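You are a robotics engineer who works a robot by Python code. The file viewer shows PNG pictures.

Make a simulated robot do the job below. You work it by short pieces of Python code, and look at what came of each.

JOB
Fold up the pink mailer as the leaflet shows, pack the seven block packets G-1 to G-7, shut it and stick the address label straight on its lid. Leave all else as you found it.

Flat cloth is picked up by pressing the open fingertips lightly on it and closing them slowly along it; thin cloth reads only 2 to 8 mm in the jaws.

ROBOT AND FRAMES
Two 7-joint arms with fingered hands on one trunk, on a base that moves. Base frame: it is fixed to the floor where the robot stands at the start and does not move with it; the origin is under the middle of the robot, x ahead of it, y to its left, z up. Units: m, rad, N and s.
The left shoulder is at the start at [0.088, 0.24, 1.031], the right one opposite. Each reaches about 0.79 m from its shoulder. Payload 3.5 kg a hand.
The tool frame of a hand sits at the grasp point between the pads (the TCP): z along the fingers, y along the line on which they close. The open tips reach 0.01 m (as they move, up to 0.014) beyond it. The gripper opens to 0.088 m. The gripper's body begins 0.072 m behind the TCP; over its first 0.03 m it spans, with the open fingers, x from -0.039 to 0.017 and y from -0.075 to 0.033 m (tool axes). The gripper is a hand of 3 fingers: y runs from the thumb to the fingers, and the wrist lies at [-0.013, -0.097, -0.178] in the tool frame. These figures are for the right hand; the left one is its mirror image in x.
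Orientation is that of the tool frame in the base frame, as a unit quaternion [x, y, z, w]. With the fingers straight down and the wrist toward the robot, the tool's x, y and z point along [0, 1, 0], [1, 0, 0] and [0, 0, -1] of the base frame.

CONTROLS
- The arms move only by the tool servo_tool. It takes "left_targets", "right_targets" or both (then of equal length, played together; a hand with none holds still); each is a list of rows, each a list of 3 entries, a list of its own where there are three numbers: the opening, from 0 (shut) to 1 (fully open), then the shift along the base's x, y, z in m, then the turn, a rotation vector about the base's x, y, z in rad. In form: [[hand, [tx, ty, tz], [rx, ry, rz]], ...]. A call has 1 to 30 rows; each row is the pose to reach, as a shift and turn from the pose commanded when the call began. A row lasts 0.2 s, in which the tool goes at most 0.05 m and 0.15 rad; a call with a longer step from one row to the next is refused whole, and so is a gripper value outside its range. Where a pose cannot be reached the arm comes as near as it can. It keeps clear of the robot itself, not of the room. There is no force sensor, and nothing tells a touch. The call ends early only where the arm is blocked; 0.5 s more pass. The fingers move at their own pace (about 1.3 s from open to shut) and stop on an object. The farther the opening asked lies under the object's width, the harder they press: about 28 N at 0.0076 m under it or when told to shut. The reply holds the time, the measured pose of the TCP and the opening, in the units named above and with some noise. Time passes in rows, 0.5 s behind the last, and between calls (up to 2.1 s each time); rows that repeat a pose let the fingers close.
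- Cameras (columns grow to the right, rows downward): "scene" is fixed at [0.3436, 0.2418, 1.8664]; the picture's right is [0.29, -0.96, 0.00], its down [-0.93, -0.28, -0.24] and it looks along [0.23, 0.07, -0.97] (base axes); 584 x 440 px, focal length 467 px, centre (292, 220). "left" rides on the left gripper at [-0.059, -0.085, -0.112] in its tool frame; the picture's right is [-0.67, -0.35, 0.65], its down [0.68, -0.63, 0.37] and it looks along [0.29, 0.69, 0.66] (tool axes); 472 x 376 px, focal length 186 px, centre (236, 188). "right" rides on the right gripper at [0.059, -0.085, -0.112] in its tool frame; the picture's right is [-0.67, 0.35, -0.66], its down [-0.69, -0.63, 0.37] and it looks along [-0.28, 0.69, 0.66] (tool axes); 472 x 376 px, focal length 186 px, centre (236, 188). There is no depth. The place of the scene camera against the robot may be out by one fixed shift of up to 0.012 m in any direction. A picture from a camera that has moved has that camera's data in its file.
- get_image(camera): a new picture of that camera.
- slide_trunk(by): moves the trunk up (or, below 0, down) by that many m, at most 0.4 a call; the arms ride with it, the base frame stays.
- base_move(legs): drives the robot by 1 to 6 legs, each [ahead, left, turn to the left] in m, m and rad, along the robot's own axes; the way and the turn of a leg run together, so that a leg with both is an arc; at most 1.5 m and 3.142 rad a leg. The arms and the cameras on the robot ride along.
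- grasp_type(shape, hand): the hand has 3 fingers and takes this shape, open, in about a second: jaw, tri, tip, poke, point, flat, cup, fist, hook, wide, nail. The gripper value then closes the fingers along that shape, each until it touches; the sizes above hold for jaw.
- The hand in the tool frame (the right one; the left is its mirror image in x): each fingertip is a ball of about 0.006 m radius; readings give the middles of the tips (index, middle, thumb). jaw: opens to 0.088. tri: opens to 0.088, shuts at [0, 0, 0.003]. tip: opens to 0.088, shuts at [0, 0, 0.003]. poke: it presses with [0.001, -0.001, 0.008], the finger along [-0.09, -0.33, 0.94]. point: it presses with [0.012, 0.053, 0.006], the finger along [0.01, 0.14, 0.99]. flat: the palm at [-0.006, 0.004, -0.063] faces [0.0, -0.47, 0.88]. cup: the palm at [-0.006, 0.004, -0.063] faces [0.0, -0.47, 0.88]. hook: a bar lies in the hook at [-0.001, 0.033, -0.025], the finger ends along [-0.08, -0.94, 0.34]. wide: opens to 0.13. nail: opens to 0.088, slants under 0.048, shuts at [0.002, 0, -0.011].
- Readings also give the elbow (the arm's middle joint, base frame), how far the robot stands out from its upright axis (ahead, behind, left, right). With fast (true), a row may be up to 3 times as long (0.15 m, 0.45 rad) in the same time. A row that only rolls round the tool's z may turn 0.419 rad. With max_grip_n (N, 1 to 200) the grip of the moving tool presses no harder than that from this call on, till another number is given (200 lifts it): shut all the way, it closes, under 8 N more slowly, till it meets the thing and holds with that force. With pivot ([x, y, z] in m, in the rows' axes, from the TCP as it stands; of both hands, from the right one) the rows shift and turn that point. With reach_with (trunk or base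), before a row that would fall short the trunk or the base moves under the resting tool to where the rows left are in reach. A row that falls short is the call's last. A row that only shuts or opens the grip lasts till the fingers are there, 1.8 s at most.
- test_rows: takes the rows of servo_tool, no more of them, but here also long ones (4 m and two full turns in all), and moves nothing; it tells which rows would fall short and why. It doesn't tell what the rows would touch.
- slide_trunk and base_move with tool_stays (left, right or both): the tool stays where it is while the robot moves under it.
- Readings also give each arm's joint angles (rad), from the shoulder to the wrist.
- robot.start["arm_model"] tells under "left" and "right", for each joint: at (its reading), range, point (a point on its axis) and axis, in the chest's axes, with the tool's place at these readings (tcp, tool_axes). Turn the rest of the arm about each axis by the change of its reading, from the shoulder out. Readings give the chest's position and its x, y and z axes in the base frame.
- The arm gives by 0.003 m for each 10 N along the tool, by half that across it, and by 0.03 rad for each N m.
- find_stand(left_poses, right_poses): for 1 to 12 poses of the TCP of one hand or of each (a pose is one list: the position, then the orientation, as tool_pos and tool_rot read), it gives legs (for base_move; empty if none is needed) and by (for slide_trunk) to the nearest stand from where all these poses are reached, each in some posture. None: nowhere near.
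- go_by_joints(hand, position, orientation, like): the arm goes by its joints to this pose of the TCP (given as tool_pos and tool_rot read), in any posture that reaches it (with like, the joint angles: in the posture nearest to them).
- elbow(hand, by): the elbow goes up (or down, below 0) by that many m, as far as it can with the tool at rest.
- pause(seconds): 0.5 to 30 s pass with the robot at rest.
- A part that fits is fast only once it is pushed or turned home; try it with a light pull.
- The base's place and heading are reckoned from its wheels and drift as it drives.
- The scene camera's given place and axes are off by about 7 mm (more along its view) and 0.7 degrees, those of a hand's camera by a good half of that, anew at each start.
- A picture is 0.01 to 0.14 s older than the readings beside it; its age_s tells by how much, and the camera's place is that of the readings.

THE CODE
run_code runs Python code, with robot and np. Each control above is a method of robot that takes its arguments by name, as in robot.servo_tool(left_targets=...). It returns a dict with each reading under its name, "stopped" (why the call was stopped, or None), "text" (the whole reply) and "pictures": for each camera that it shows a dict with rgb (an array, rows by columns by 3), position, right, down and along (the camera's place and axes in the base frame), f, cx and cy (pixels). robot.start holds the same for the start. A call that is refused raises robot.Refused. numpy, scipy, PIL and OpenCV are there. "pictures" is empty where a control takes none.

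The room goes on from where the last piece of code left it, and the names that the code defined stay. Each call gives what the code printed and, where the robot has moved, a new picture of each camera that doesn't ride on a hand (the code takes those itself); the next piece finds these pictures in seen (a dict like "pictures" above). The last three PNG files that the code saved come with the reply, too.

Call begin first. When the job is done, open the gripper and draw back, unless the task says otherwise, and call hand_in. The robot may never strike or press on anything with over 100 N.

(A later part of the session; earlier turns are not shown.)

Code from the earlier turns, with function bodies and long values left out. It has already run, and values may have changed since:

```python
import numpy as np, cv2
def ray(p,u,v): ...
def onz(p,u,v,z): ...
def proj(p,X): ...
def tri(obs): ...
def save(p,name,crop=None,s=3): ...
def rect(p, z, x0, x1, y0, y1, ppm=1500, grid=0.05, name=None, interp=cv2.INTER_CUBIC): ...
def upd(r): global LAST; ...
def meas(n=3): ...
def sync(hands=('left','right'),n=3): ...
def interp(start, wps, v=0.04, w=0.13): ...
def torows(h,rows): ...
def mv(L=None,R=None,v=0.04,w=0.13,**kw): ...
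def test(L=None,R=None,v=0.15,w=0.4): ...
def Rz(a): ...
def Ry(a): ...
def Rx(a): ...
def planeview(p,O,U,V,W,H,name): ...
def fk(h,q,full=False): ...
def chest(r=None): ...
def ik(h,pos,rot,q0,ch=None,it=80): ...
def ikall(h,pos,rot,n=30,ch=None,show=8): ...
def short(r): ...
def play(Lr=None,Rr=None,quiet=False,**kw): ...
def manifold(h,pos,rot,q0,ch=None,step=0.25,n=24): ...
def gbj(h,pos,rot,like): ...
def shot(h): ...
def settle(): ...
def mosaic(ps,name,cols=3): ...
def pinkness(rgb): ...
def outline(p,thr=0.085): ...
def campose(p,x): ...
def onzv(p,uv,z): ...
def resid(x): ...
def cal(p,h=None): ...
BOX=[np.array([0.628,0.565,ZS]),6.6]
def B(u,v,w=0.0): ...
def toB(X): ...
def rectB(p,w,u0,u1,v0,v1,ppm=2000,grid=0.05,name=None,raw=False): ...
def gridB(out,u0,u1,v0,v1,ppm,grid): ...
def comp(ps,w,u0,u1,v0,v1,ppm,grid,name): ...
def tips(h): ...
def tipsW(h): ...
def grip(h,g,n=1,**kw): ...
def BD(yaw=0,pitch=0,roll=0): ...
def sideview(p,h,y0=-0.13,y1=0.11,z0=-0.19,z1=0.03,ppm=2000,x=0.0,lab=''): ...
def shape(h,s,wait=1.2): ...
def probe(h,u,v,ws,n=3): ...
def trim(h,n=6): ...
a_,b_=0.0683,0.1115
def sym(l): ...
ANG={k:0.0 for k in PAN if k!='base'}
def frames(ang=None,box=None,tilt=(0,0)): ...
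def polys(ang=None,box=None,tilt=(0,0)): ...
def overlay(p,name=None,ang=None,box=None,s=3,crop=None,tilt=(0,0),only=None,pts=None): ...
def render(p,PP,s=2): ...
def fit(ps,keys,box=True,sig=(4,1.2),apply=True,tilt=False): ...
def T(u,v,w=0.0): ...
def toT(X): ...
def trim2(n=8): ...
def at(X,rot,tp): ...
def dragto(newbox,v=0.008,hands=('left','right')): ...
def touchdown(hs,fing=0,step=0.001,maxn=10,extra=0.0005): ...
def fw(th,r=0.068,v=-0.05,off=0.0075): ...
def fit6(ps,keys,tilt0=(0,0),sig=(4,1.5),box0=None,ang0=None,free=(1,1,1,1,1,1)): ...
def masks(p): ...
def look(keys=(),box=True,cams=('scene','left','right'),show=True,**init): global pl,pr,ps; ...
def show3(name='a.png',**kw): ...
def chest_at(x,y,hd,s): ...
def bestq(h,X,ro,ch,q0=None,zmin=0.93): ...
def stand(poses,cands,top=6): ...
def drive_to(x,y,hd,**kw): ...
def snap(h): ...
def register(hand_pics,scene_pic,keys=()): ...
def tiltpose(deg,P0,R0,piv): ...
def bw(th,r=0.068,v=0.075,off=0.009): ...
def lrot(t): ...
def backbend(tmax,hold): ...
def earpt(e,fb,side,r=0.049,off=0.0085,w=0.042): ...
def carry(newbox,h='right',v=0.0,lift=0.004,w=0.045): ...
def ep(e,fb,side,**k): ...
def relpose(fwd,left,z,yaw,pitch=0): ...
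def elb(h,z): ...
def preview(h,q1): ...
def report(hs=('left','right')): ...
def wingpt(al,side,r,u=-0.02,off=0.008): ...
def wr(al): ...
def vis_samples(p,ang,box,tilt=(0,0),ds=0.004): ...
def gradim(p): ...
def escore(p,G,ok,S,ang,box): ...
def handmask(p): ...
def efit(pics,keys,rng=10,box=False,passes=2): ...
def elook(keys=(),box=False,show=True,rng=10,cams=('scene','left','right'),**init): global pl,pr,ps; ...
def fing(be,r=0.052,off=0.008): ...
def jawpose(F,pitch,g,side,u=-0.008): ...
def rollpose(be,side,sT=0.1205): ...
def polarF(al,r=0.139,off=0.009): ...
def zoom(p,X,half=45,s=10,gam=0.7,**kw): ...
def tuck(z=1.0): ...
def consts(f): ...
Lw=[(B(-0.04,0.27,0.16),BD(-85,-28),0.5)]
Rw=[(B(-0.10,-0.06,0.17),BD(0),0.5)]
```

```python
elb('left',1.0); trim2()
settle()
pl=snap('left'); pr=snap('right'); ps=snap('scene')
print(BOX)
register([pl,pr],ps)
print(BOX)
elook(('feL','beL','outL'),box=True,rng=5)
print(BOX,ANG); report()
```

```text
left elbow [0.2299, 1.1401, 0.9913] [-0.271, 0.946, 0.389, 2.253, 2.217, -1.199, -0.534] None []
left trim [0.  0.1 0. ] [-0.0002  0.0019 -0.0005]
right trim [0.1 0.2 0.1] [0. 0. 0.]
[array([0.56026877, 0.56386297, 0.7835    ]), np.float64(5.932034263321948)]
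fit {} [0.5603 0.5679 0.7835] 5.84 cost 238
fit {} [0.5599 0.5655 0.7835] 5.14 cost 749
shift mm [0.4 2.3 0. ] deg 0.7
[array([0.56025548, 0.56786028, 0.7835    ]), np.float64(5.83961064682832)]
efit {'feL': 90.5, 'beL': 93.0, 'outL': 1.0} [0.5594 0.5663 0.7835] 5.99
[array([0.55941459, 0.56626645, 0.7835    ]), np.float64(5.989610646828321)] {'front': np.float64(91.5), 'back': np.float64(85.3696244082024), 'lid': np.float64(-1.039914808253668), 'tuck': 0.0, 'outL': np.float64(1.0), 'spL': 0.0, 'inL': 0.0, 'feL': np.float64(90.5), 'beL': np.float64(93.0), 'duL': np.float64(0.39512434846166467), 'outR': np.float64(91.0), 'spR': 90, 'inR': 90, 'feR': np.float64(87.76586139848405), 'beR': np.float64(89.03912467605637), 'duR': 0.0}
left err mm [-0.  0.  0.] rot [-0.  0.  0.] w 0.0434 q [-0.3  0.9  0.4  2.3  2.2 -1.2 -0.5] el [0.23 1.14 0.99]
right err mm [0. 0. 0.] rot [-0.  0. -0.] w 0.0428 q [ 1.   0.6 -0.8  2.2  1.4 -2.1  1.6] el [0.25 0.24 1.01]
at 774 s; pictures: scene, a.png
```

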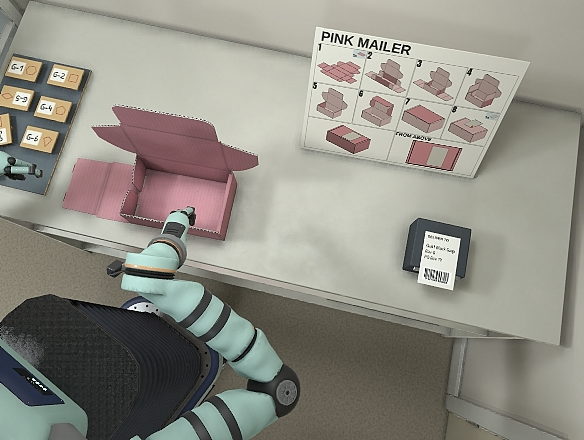

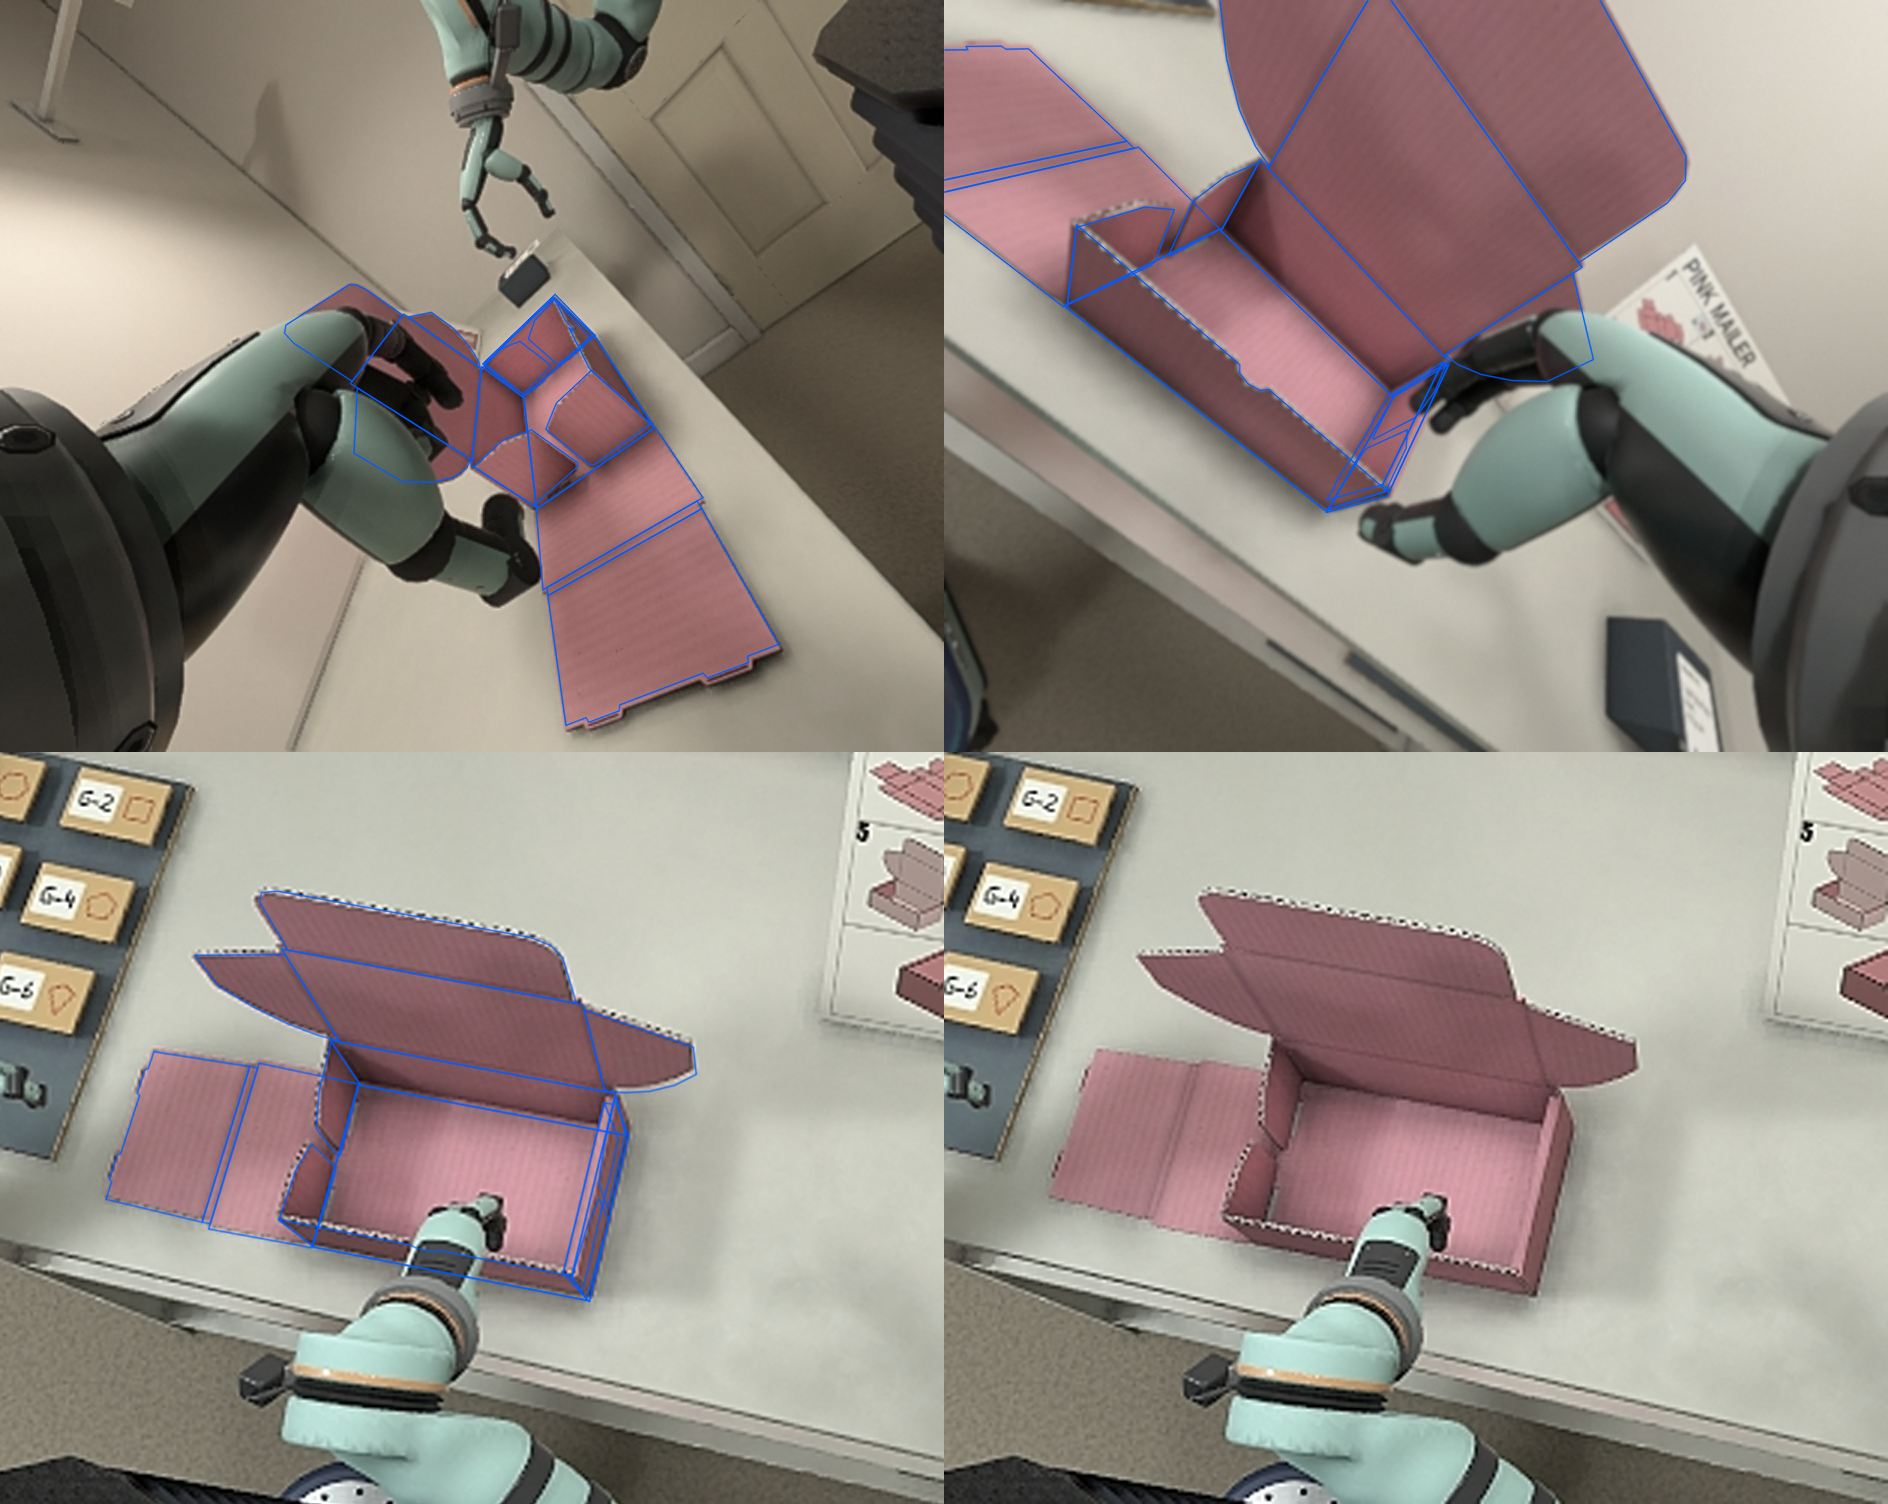

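```python
print(tips('left'))
th_l=np.array([-0.0005,-0.0285,-0.0118])
vp=-0.03
mv(R=[(B(-0.069,vp,0.125),BD(0),0.4),(B(-0.069,vp,0.04),BD(0),0.4)],v=0.025)
grip('right',0.0,n=2,max_grip_n=13)
report(('right',))
def tiltB(deg,P,R0):
    piv=B(a_,0,-0.002); Rt=Rz(BOX[1])*Ry(deg)*Rz(-BOX[1])
    return piv+Rt.apply(P-piv), Rt*R0
P0=B(-0.069,vp,0.04);R0=BD(0)
wps=[tiltB(d,P0,R0)+(0.0,) for d in (4,8,12,16)]
test(R=wps)
mv(R=wps,v=0.012)
settle()
pl=snap('left'); pr=snap('right'); ps=snap('scene')
mosaic([pl,pr],'a.png',cols=2)
```

```text
[[-0.0005  0.0285 -0.0094]
 [ 0.0065 -0.0033 -0.04  ]
 [ 0.0002 -0.0295 -0.0112]]
right err mm [1.1 0.8 0.7] rot [0.001 0.004 0.003] w 0.0359 q [ 0.8  0.5 -1.   1.9  0.9 -1.7  1.4] el [0.23 0.28 0.95]
right err mm [ 0.4  1.1 -0.3] rot [-0.     0.003  0.   ] w 0.0 q [ 0.8  0.5 -1.   1.9  0.9 -1.7  1.4] el [0.23 0.28 0.95]
4 rows: every row is in reach
right fingertips at the last pose, as now bent (base frame): [[0.511, 0.538, 0.857], [0.515, 0.523, 0.857], [0.503, 0.53, 0.86]]
right err mm [ 1.7  0.  -0.5] rot [-0.001  0.001 -0.001] w 0.0 q [ 1.   0.4 -0.9  1.7  1.4 -2.   1.4] el [0.28 0.3  0.99]
at 781 s; pictures: scene, a.png
```

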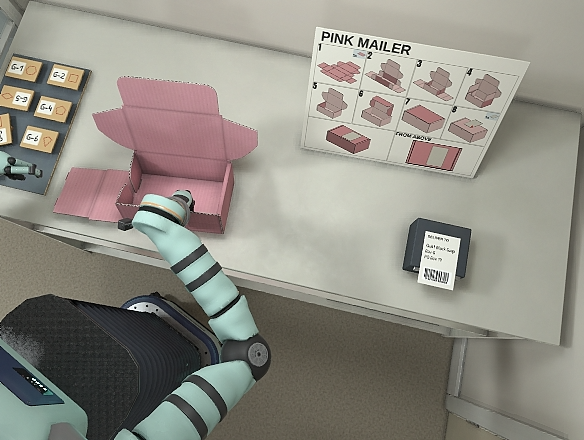

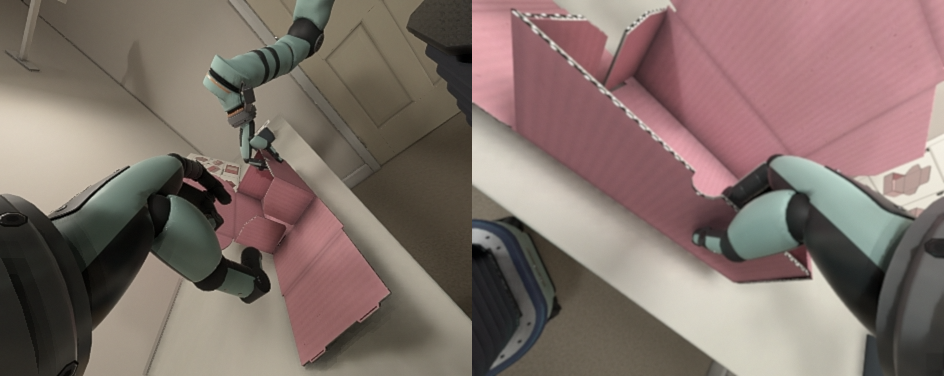

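```python
for nm,uvl,uvs in (('front corner',(391,291),(54,212)),('rear corner',(304,365),(71,167))):
    X=tri([(pl,)+uvl,(ps,)+uvs]); print(nm,X, toB(X[0] if isinstance(X,tuple) else X))
save(pl,'a.png',crop=(230,200,420,376),s=4)
save(ps,'b.png',crop=(30,140,150,240),s=7)
```

```text
front corner (array([0.44840031, 0.83329558, 0.8204855 ]), [array([-2.4,  0.8]), array([-0.2,  0.8])]) [-0.08254425  0.27715551  0.0369855 ]
rear corner (array([0.56632672, 0.85772999, 0.78776913]), [array([-1.9,  1.2]), array([0.3, 1. ])]) [0.03728807 0.28915113 0.00426913]
at 781 s; pictures: a.png, b.png
```

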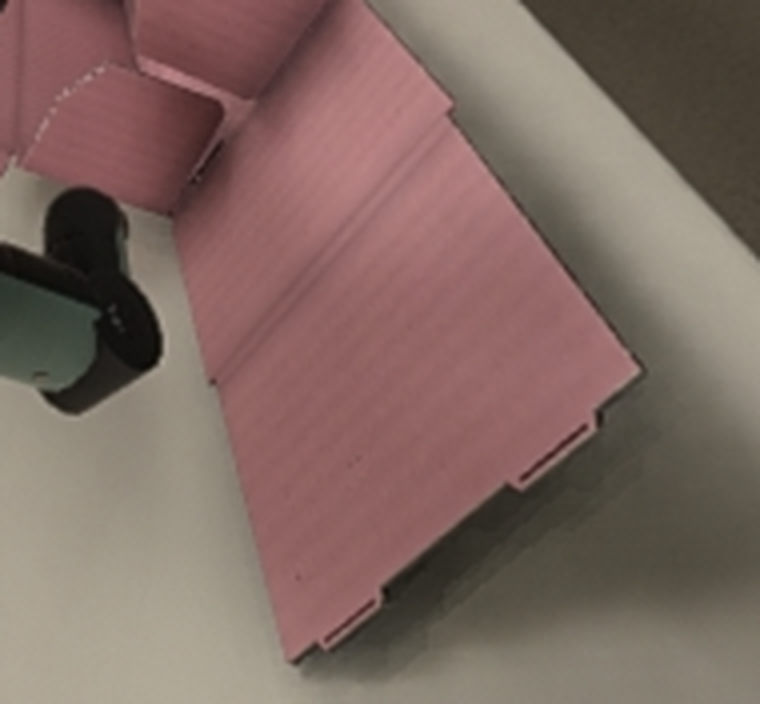

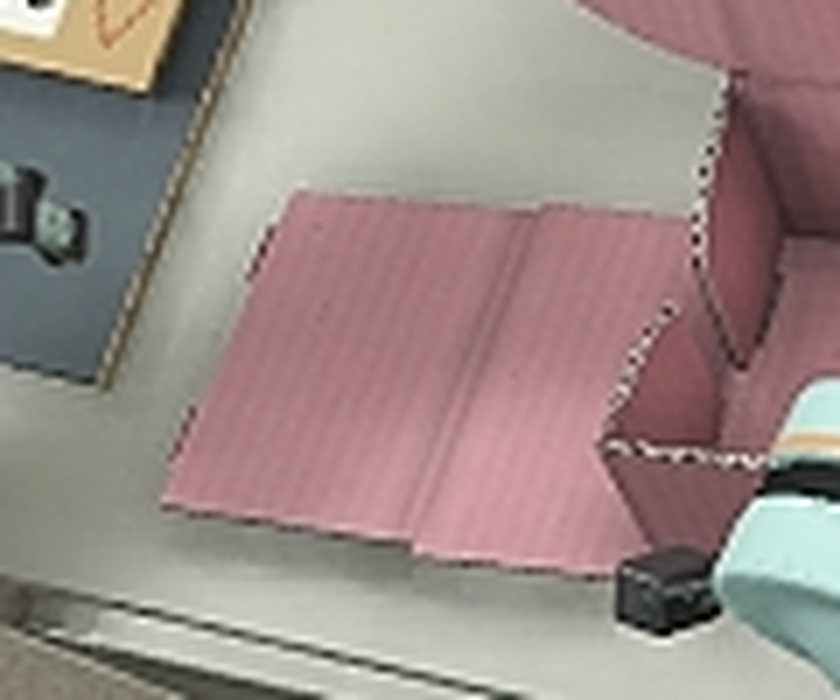

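```python
print('tray corner',toB(onz(ps,45,195,0.79)))
mv(R=[tiltB(18.5,P0,R0)+(0.0,)],v=0.01,quiet=True)
RL=BD(-82,-28)
uu=-0.048
mv(L=[(at(B(uu,0.305,0.08),RL,th_l),RL,0.5),(at(B(uu,0.305,0.035),RL,th_l),RL,0.5)],v=0.03)
trim('left')
settle()
pl=snap('left'); ps=snap('scene')
print(np.round([toB(x) for x in tipsW('left')],4))
save(pl,'a.png',s=2)
save(ps,'b.png',crop=(0,120,160,260),s=5)
```

```text
tray corner [-0.04021195  0.32843284  0.0065    ]
left err mm [-1.1 -0.4 -1. ] rot [ 0.005 -0.002 -0.004] w 0.0434 q [-0.3  0.7  0.2  2.1  2.1 -1.2 -0.9] el [0.19 1.1  0.94]
left trim mm [-1.3 -0.3 -0.5] [ 0.0048 -0.002  -0.0059]
[[-0.0423  0.2537  0.0591]
 [-0.0411  0.2967  0.0714]
 [-0.0485  0.3055  0.0337]]
at 786 s; pictures: scene, a.png, b.png
```

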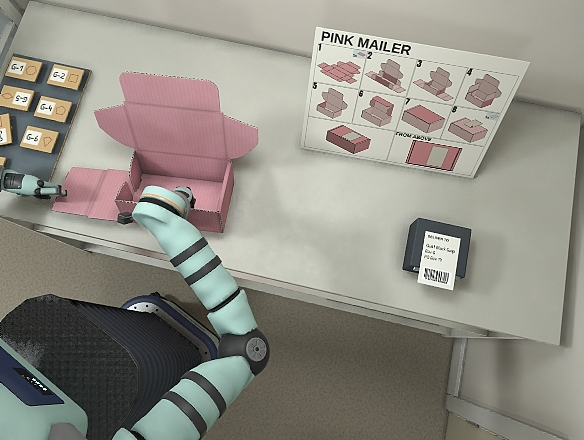

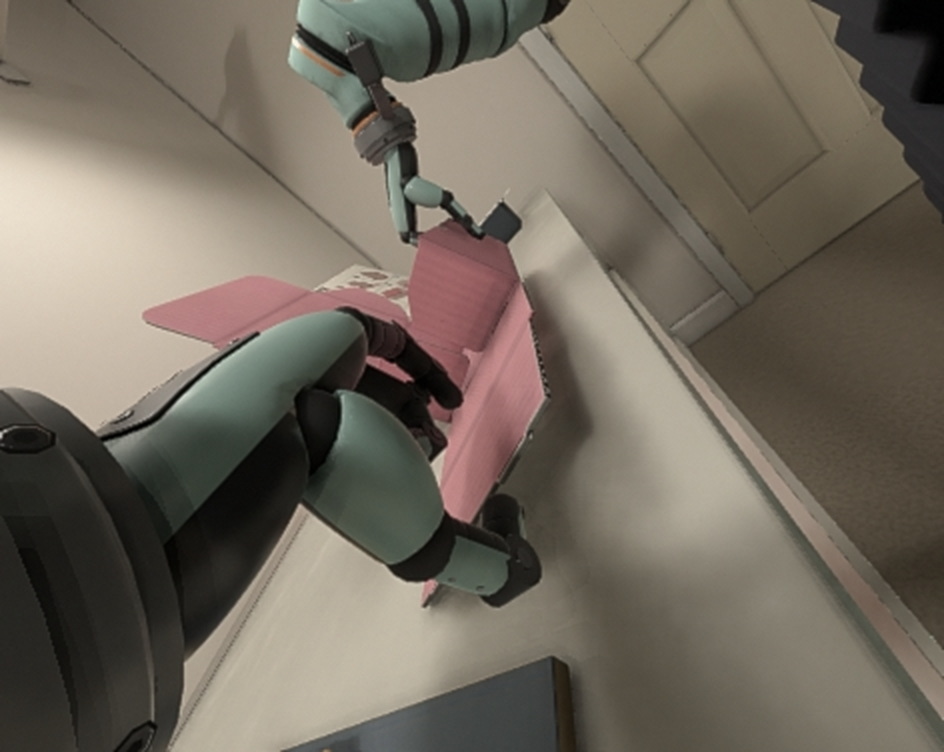

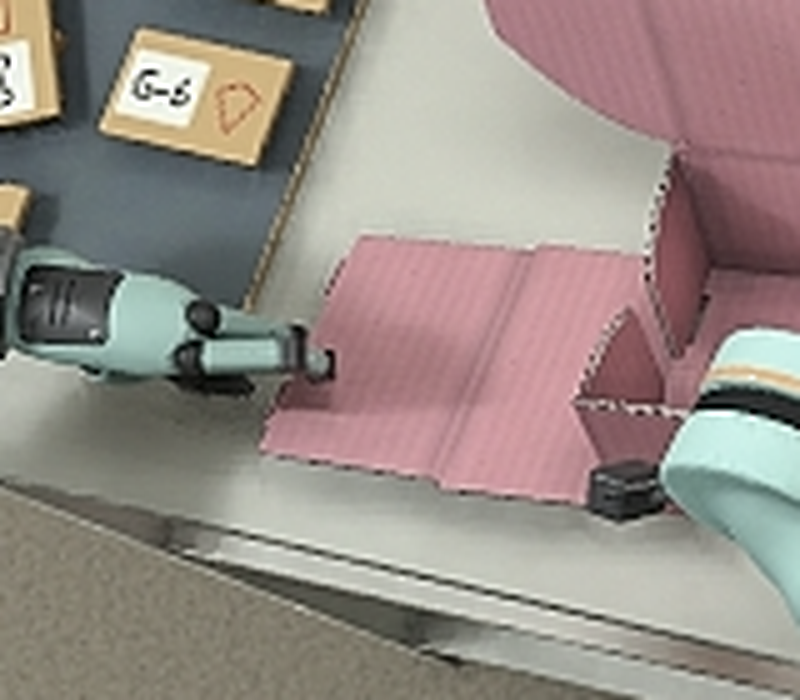

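```python
uu=-0.052
mv(L=[(at(B(uu,0.300,0.028),RL,th_l),RL,0.5),(at(B(uu,0.297,0.0185),RL,th_l),RL,0.5),(at(B(uu,0.283,0.0145),RL,th_l),RL,0.5),(at(B(uu,0.266,0.0135),RL,th_l),RL,0.5)],v=0.008)
settle()
p1=snap('left')
mv(R=[tiltB(d,P0,R0)+(0.0,) for d in (14,10,6,3,0.3)],v=0.01)
settle()
p2=snap('left'); p3=snap('right')
mosaic([p1,p2,p3],'a.png',cols=3)
```

```text
left err mm [-0.9  0.7  1.7] rot [-0.002  0.001  0.001] w 0.0434 q [-0.3  0.6  0.1  2.   1.9 -1.1 -0.8] el [0.19 1.07 0.92]
right err mm [ 1.4 -1.   1. ] rot [-0.002 -0.003 -0.004] w 0.0 q [ 0.8  0.5 -1.   1.9  0.9 -1.7  1.4] el [0.23 0.28 0.95]
at 792 s; pictures: scene, a.png
```

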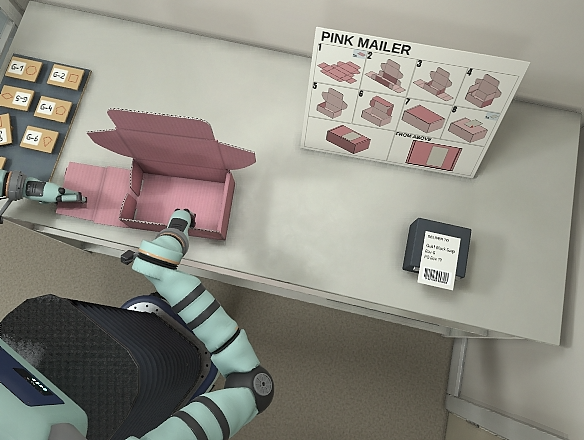

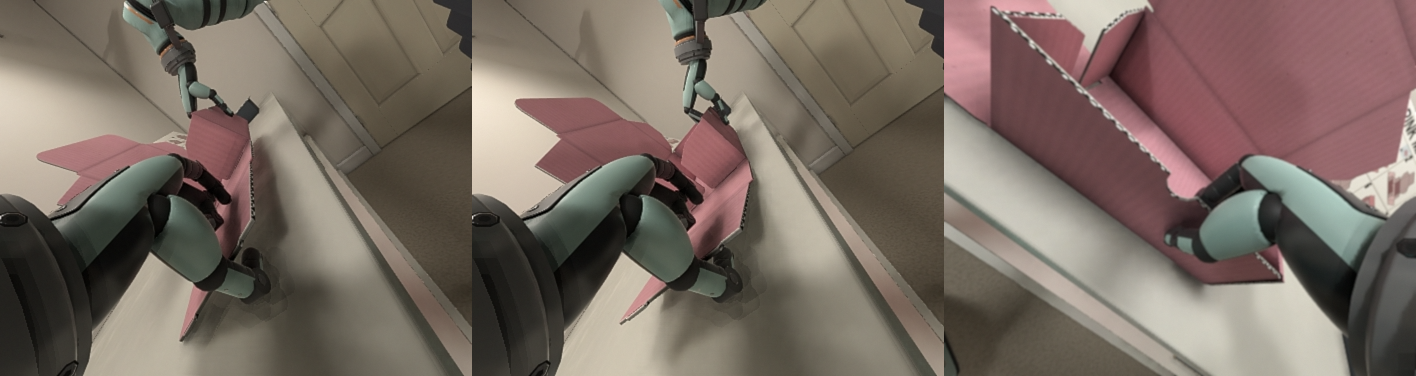

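```python
grip('right',0.4,n=2,max_grip_n=200)
mv(R=[(B(-0.069,vp,0.125),BD(0),0.4)],v=0.03,quiet=True)
test(R=[(B(-0.03,-0.04,0.13),BD(70),0.72),(B(-0.015,-0.04,0.01),BD(75),0.72)])
mv(R=[(B(-0.03,-0.04,0.13),BD(70),0.72)])
trim('right')
elook(('outL',),box=True,rng=8,outL=8)
```

```text
5 rows: every row is in reach
right fingertips at the last pose, as now bent (base frame): [[0.548, 0.55, 0.791], [0.562, 0.548, 0.791], [0.546, 0.502, 0.792]]
right err mm [0.  0.5 0.2] rot [ 0.003 -0.004 -0.   ] w 0.063 q [ 1.1  0.5 -0.7  1.5  1.9 -1.6 -0.2] el [0.29 0.28 1.02]
right trim mm [ 0.3  0.6 -0.3] [ 0.0017 -0.0022 -0.0022]
efit {'outL': -3.0} [0.5512 0.5678 0.7835] 8.39
at 800 s; pictures: scene, a.png
```

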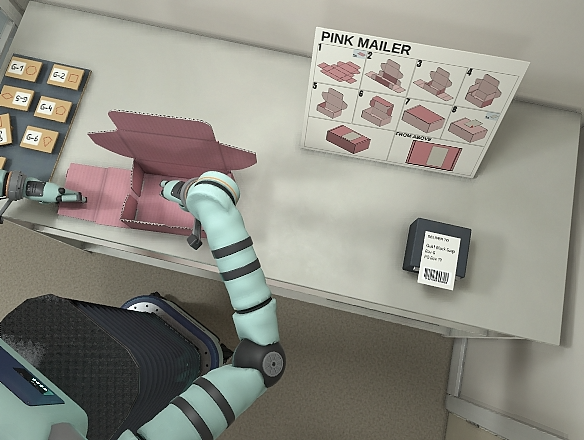

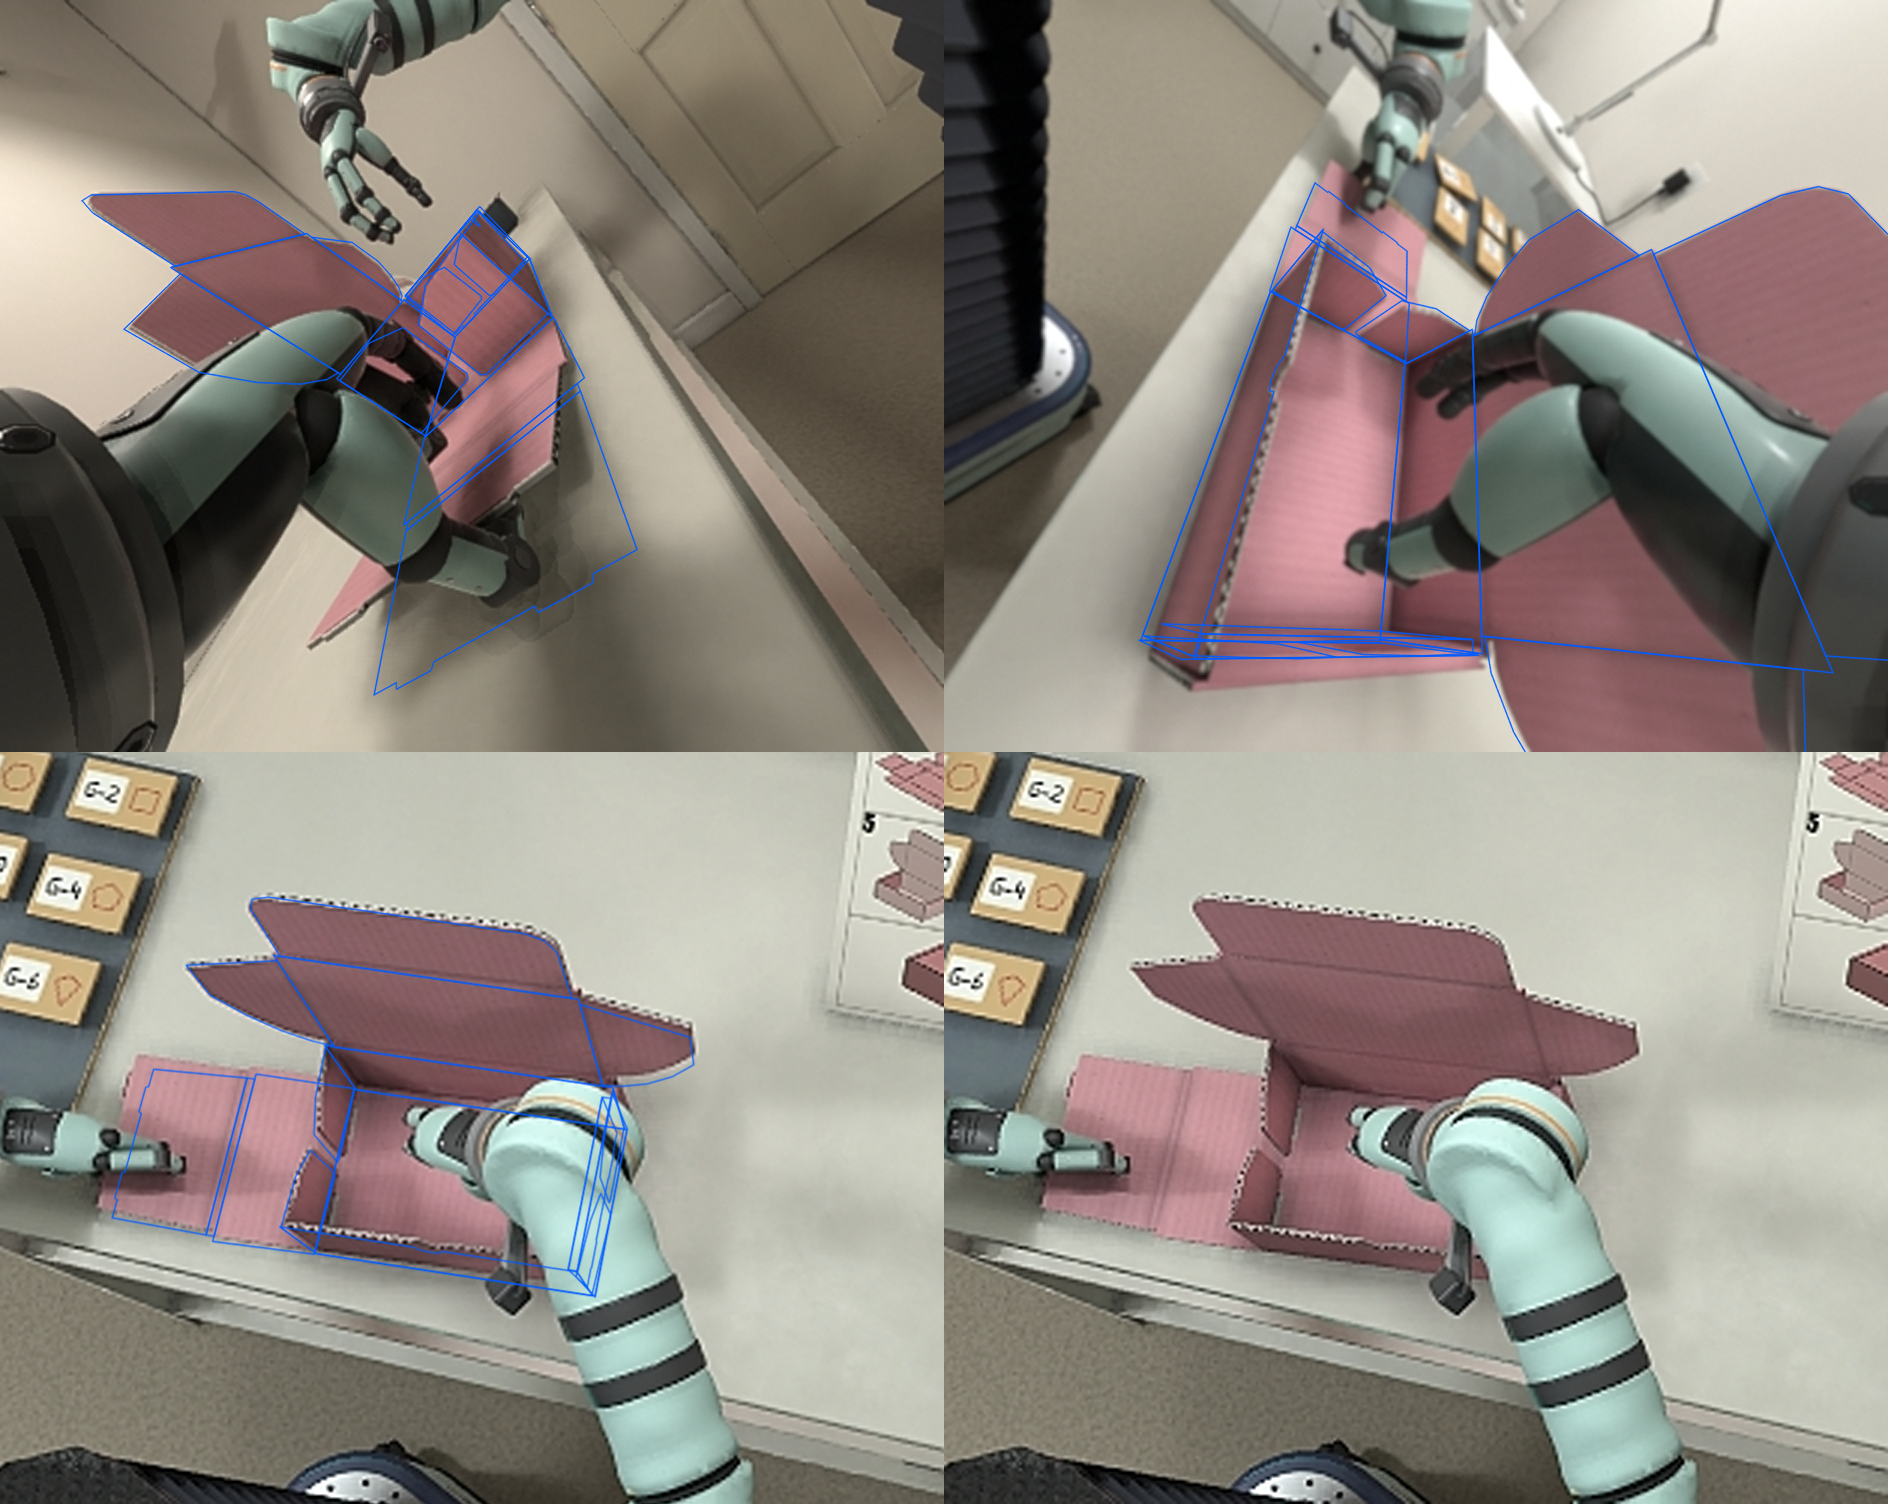

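```python
ANG['outL']=8.0
mv(R=[(B(-0.012,-0.035,0.06),BD(75),0.72),(B(-0.012,-0.035,0.018),BD(75),0.72)],v=0.025)
mv(R=[(B(-0.012,-0.035,0.003),BD(75),0.72)],v=0.004)
print(np.round([toB(x) for x in tipsW('right')],4))
elook((),box=True,rng=4)
elook(('outL','spL'),box=False,rng=4)
```

```text
right err mm [ 0.1 -1.5  1.7] rot [-0.002  0.002  0.003] w 0.063 q [ 1.   0.3 -0.8  1.2  1.8 -1.6 -0.6] el [0.28 0.32 0.98]
right err mm [0.3 0.5 5.6] rot [ 0.004 -0.004  0.003] w 0.0623 q [ 1.   0.3 -0.8  1.2  1.8 -1.5 -0.6] el [0.28 0.32 0.97]
[[-0.0074  0.0032  0.0052]
 [ 0.0075 -0.0007  0.0062]
 [-0.0216 -0.0721  0.0063]]
efit {} [0.5547 0.5653 0.7835] 9.59
efit {'outL': 7.0, 'spL': 3.0} [0.5547 0.5653 0.7835] 9.59
at 804 s; pictures: scene, a.png
```

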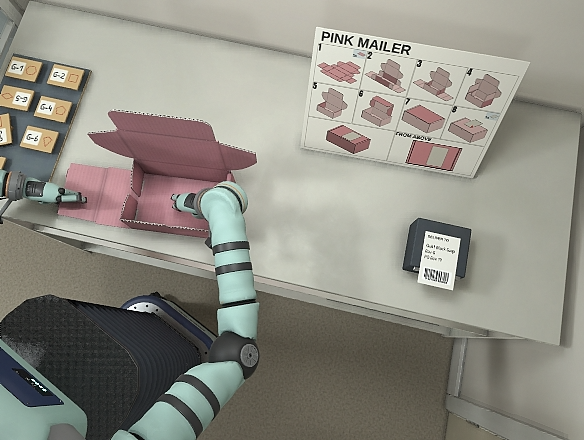

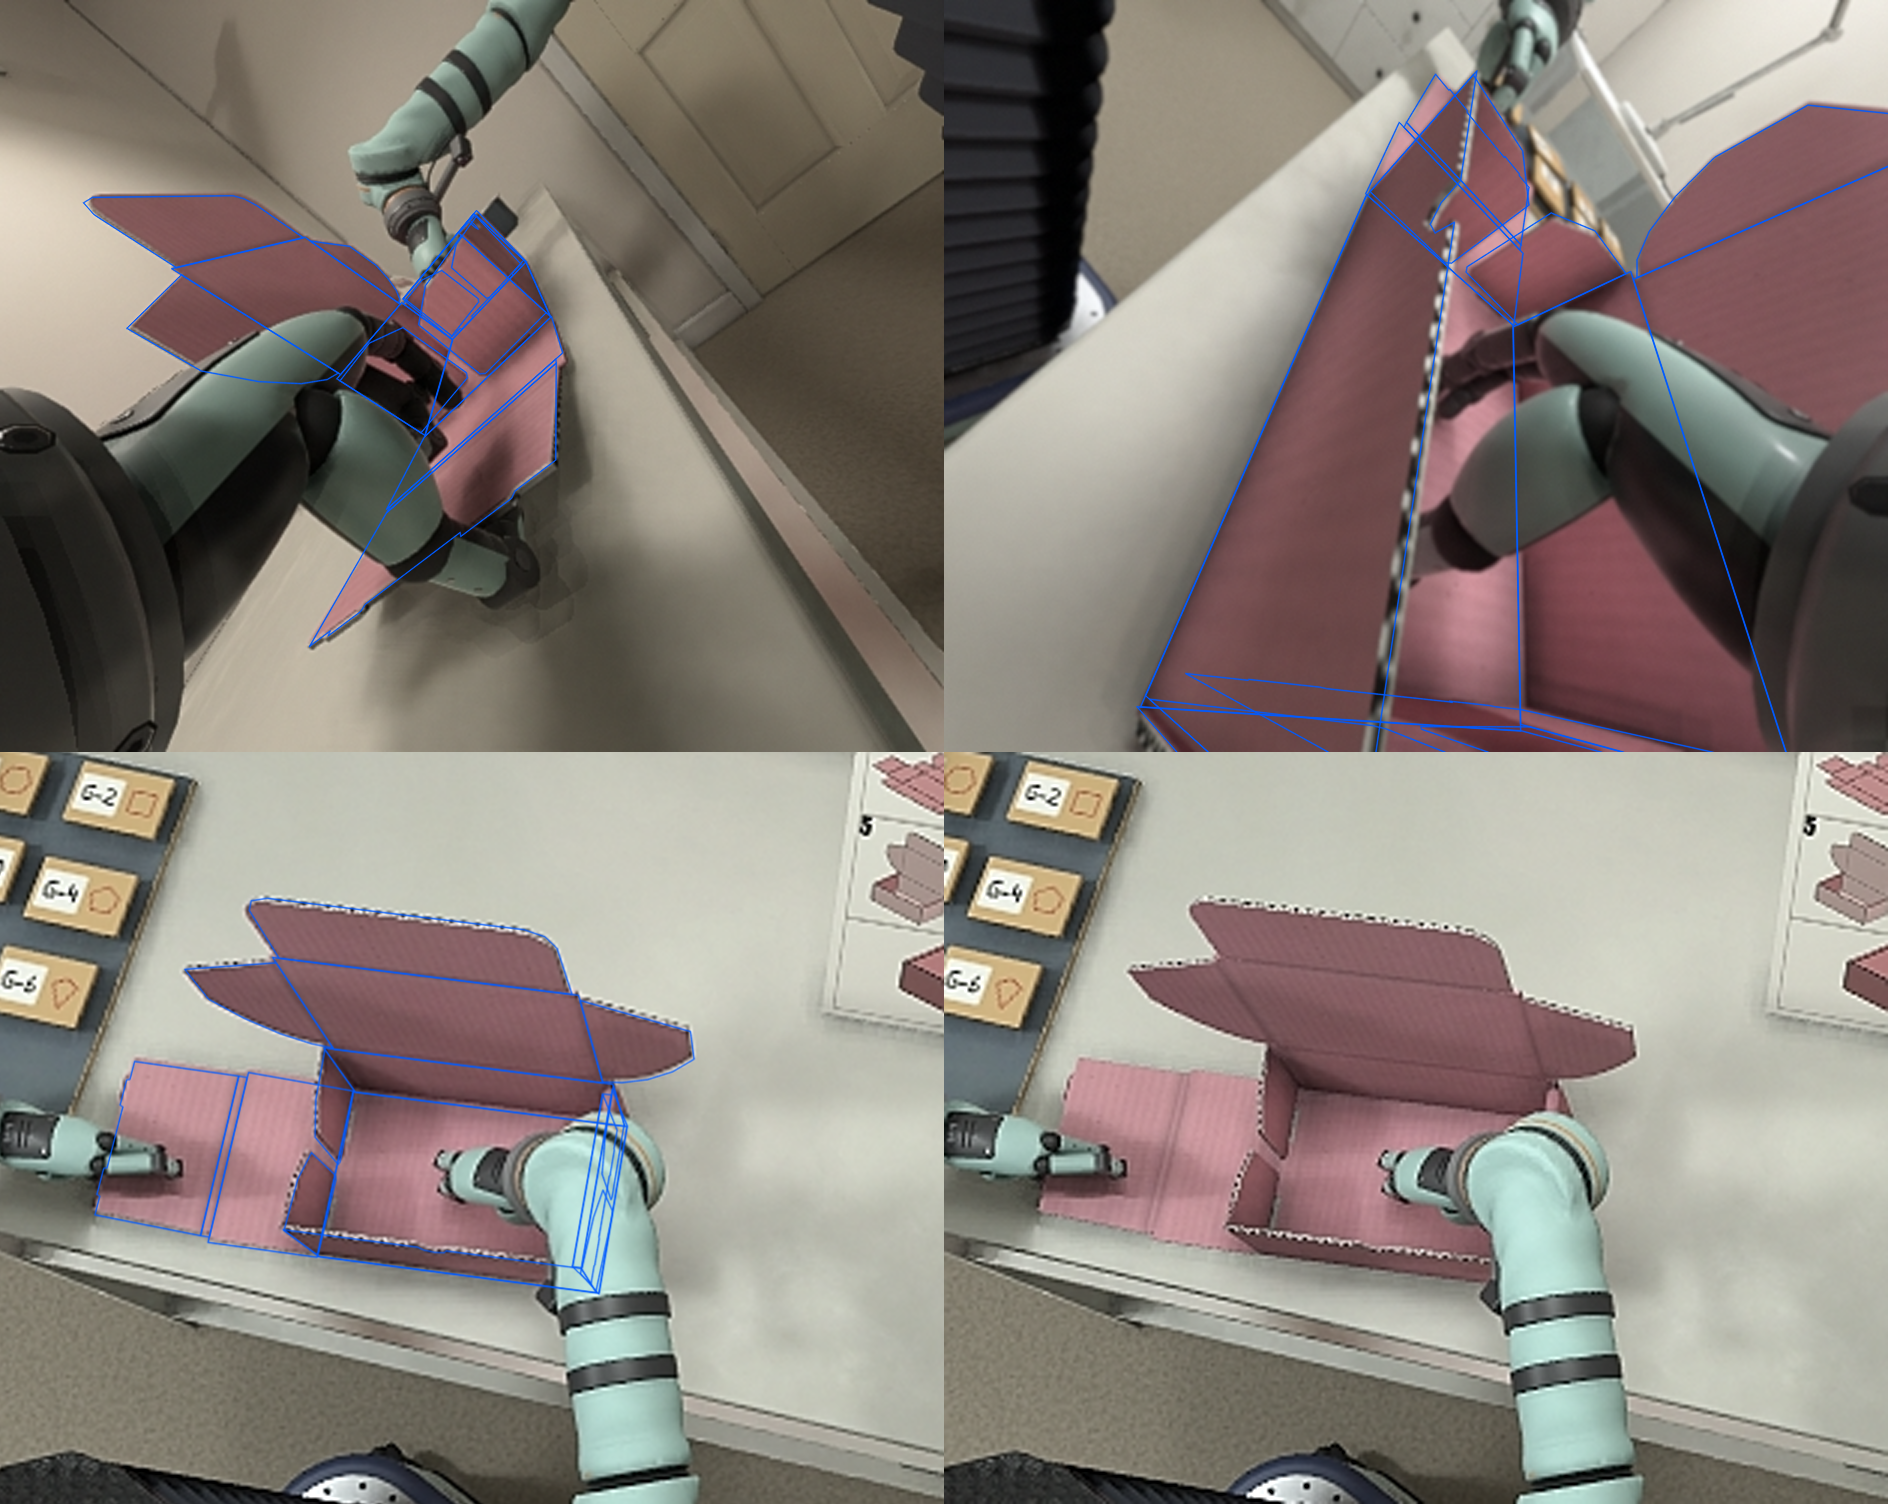

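```python
t=toB(tipsW('left')[2]); print(t); uu=t[0]
RL=BD(-85,-28)
def wp(al,u=None): 
    u=uu if u is None else u
    return (at(wingpt(al,1,wr(al),u=u),RL,th_l),RL,0.5)
uf=lambda al: float(np.interp(al,(9,40),(uu,-0.03)))
W=[wp(al,uf(al)) for al in range(9,103,4)]
test(L=W)
mv(L=[wp(al,uf(al)) for al in range(9,62,4)],v=0.012)
elook(('outL','spL'),rng=10,outL=58,spL=3)
```

```text
[-0.02993642  0.26953521  0.01282089]
24 rows: every row is in reach
left fingertips at the last pose, as now bent (base frame): [[0.523, 0.602, 0.956], [0.519, 0.643, 0.968], [0.51, 0.651, 0.93]]
left err mm [-0.9 -0.   0.2] rot [-0.004 -0.001 -0.   ] w 0.044 q [ 0.   0.8  0.   2.3  1.7 -1.1 -0.2] el [0.28 1.08 0.93]
efit {'outL': 60.0, 'spL': 3.5} [0.5547 0.5653 0.7835] 9.59
at 808 s; pictures: scene, a.png
```

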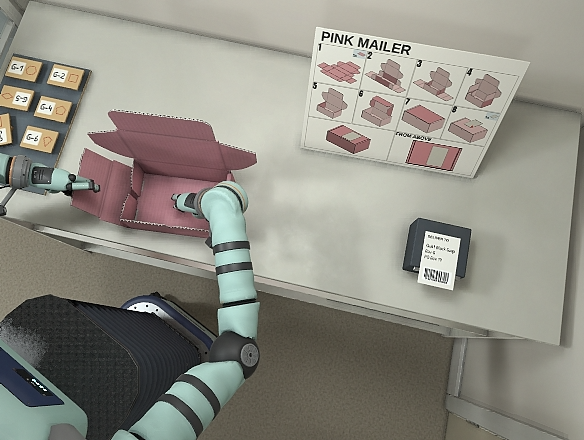

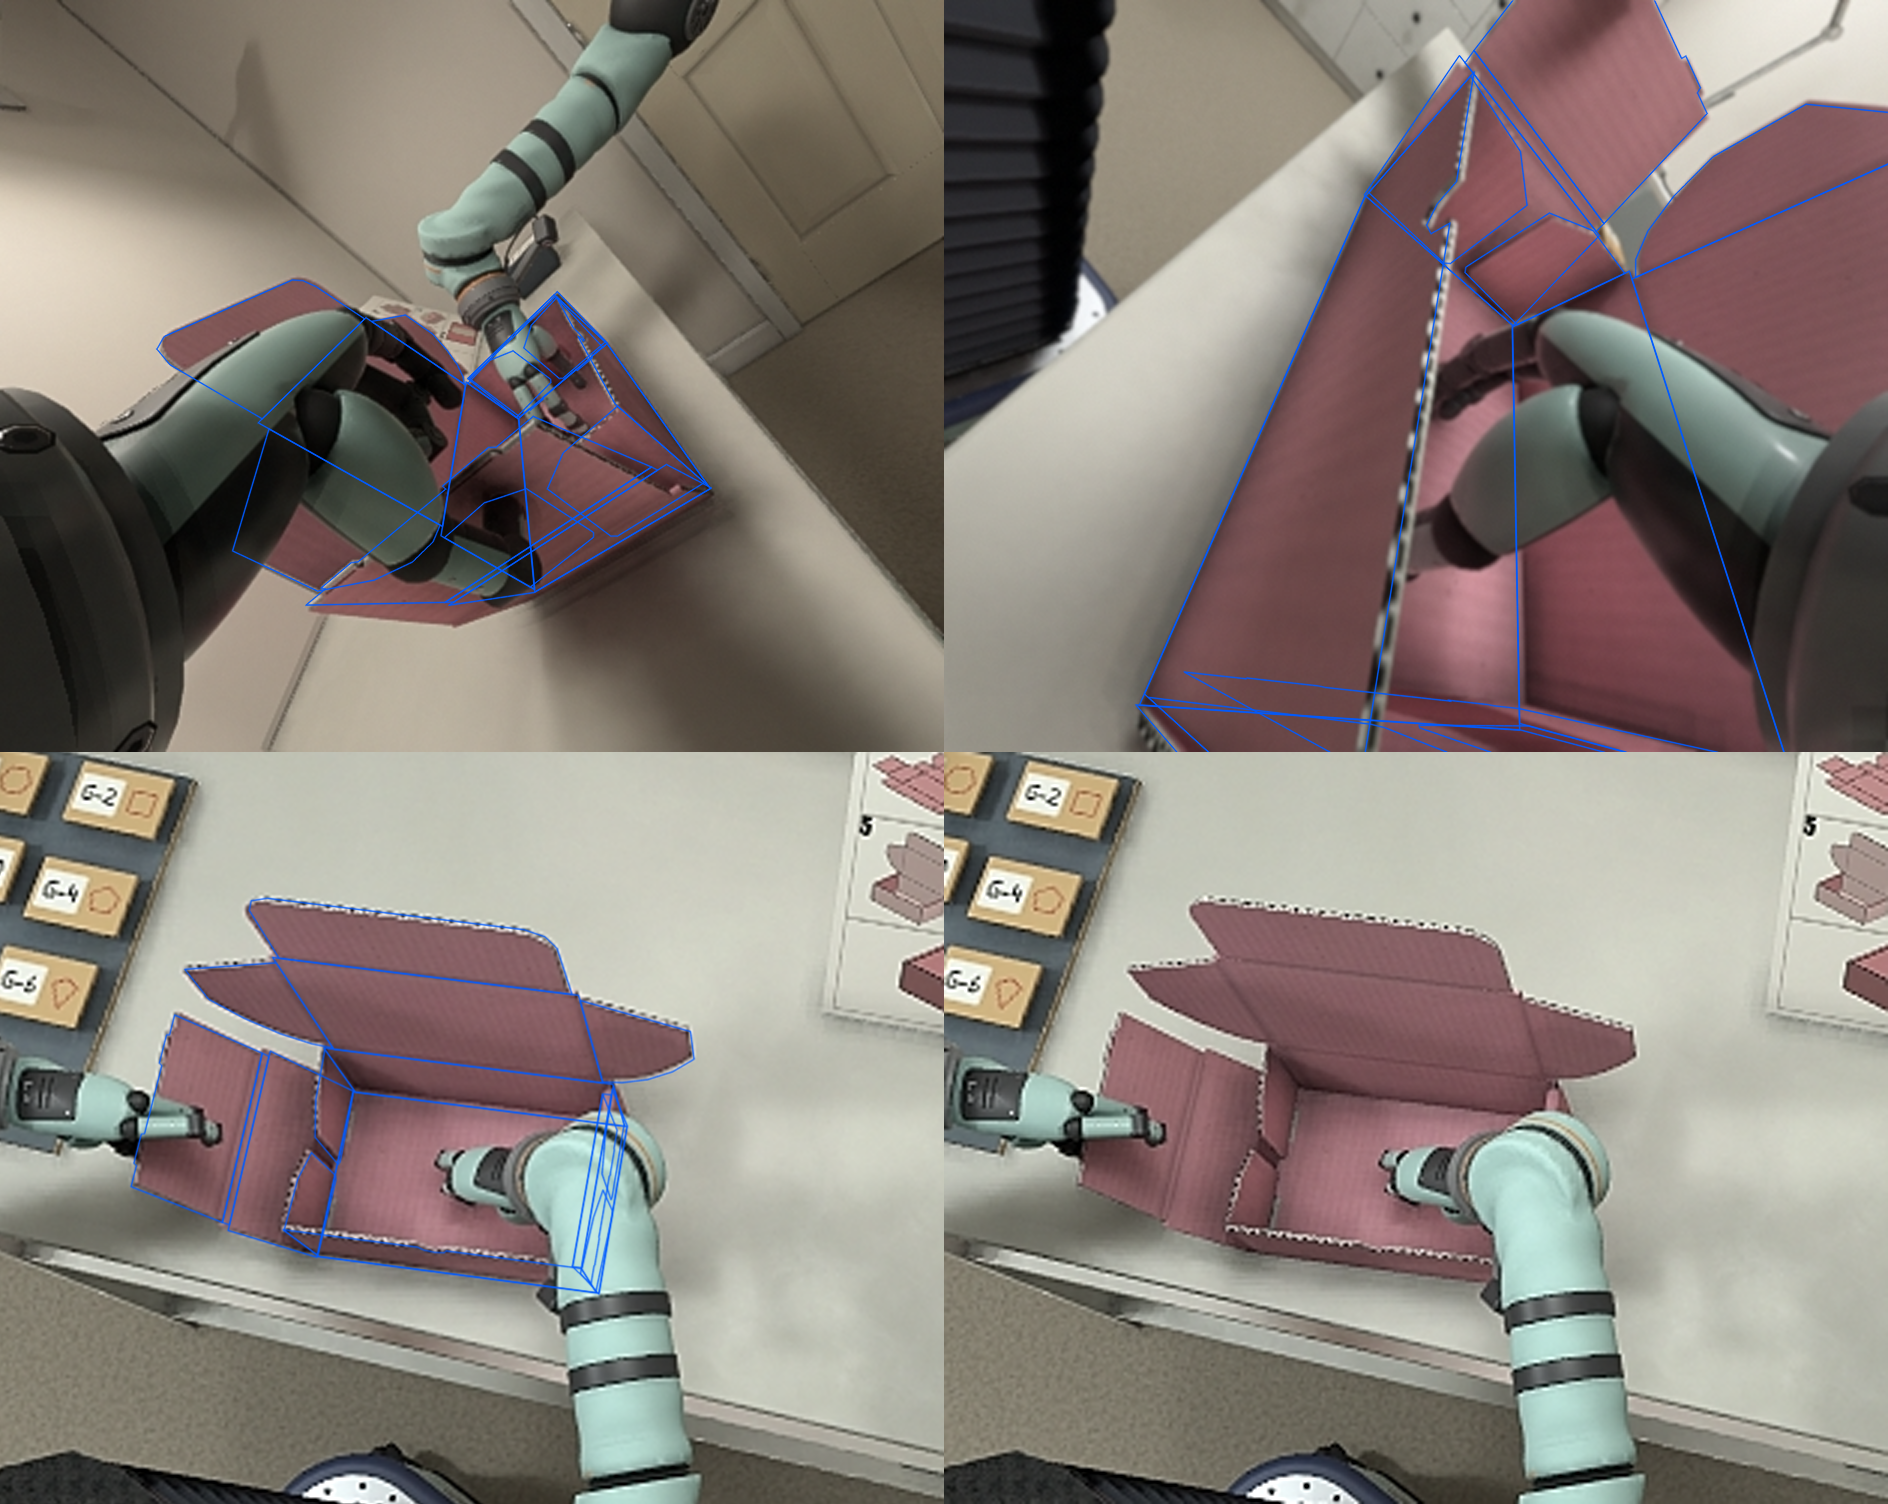

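```python
mv(L=[wp(al,-0.03) for al in list(range(65,102,4))+[102]],v=0.010)
upd(robot.pause(seconds=22))
elook(('outL','spL','feL','beL'),box=True,rng=10,outL=91,spL=20)
```

```text
left err mm [-0.3 -0.1  0.1] rot [-0.002  0.001 -0.001] w 0.0444 q [ 0.3  0.6 -0.2  2.2  1.4 -1.2  0.1] el [0.35 1.   0.91]
efit {'outL': 88.5, 'spL': 30.0, 'feL': 93.5, 'beL': 98.5} [0.5545 0.5663 0.7835] 9.44
at 835 s; pictures: scene, a.png
```

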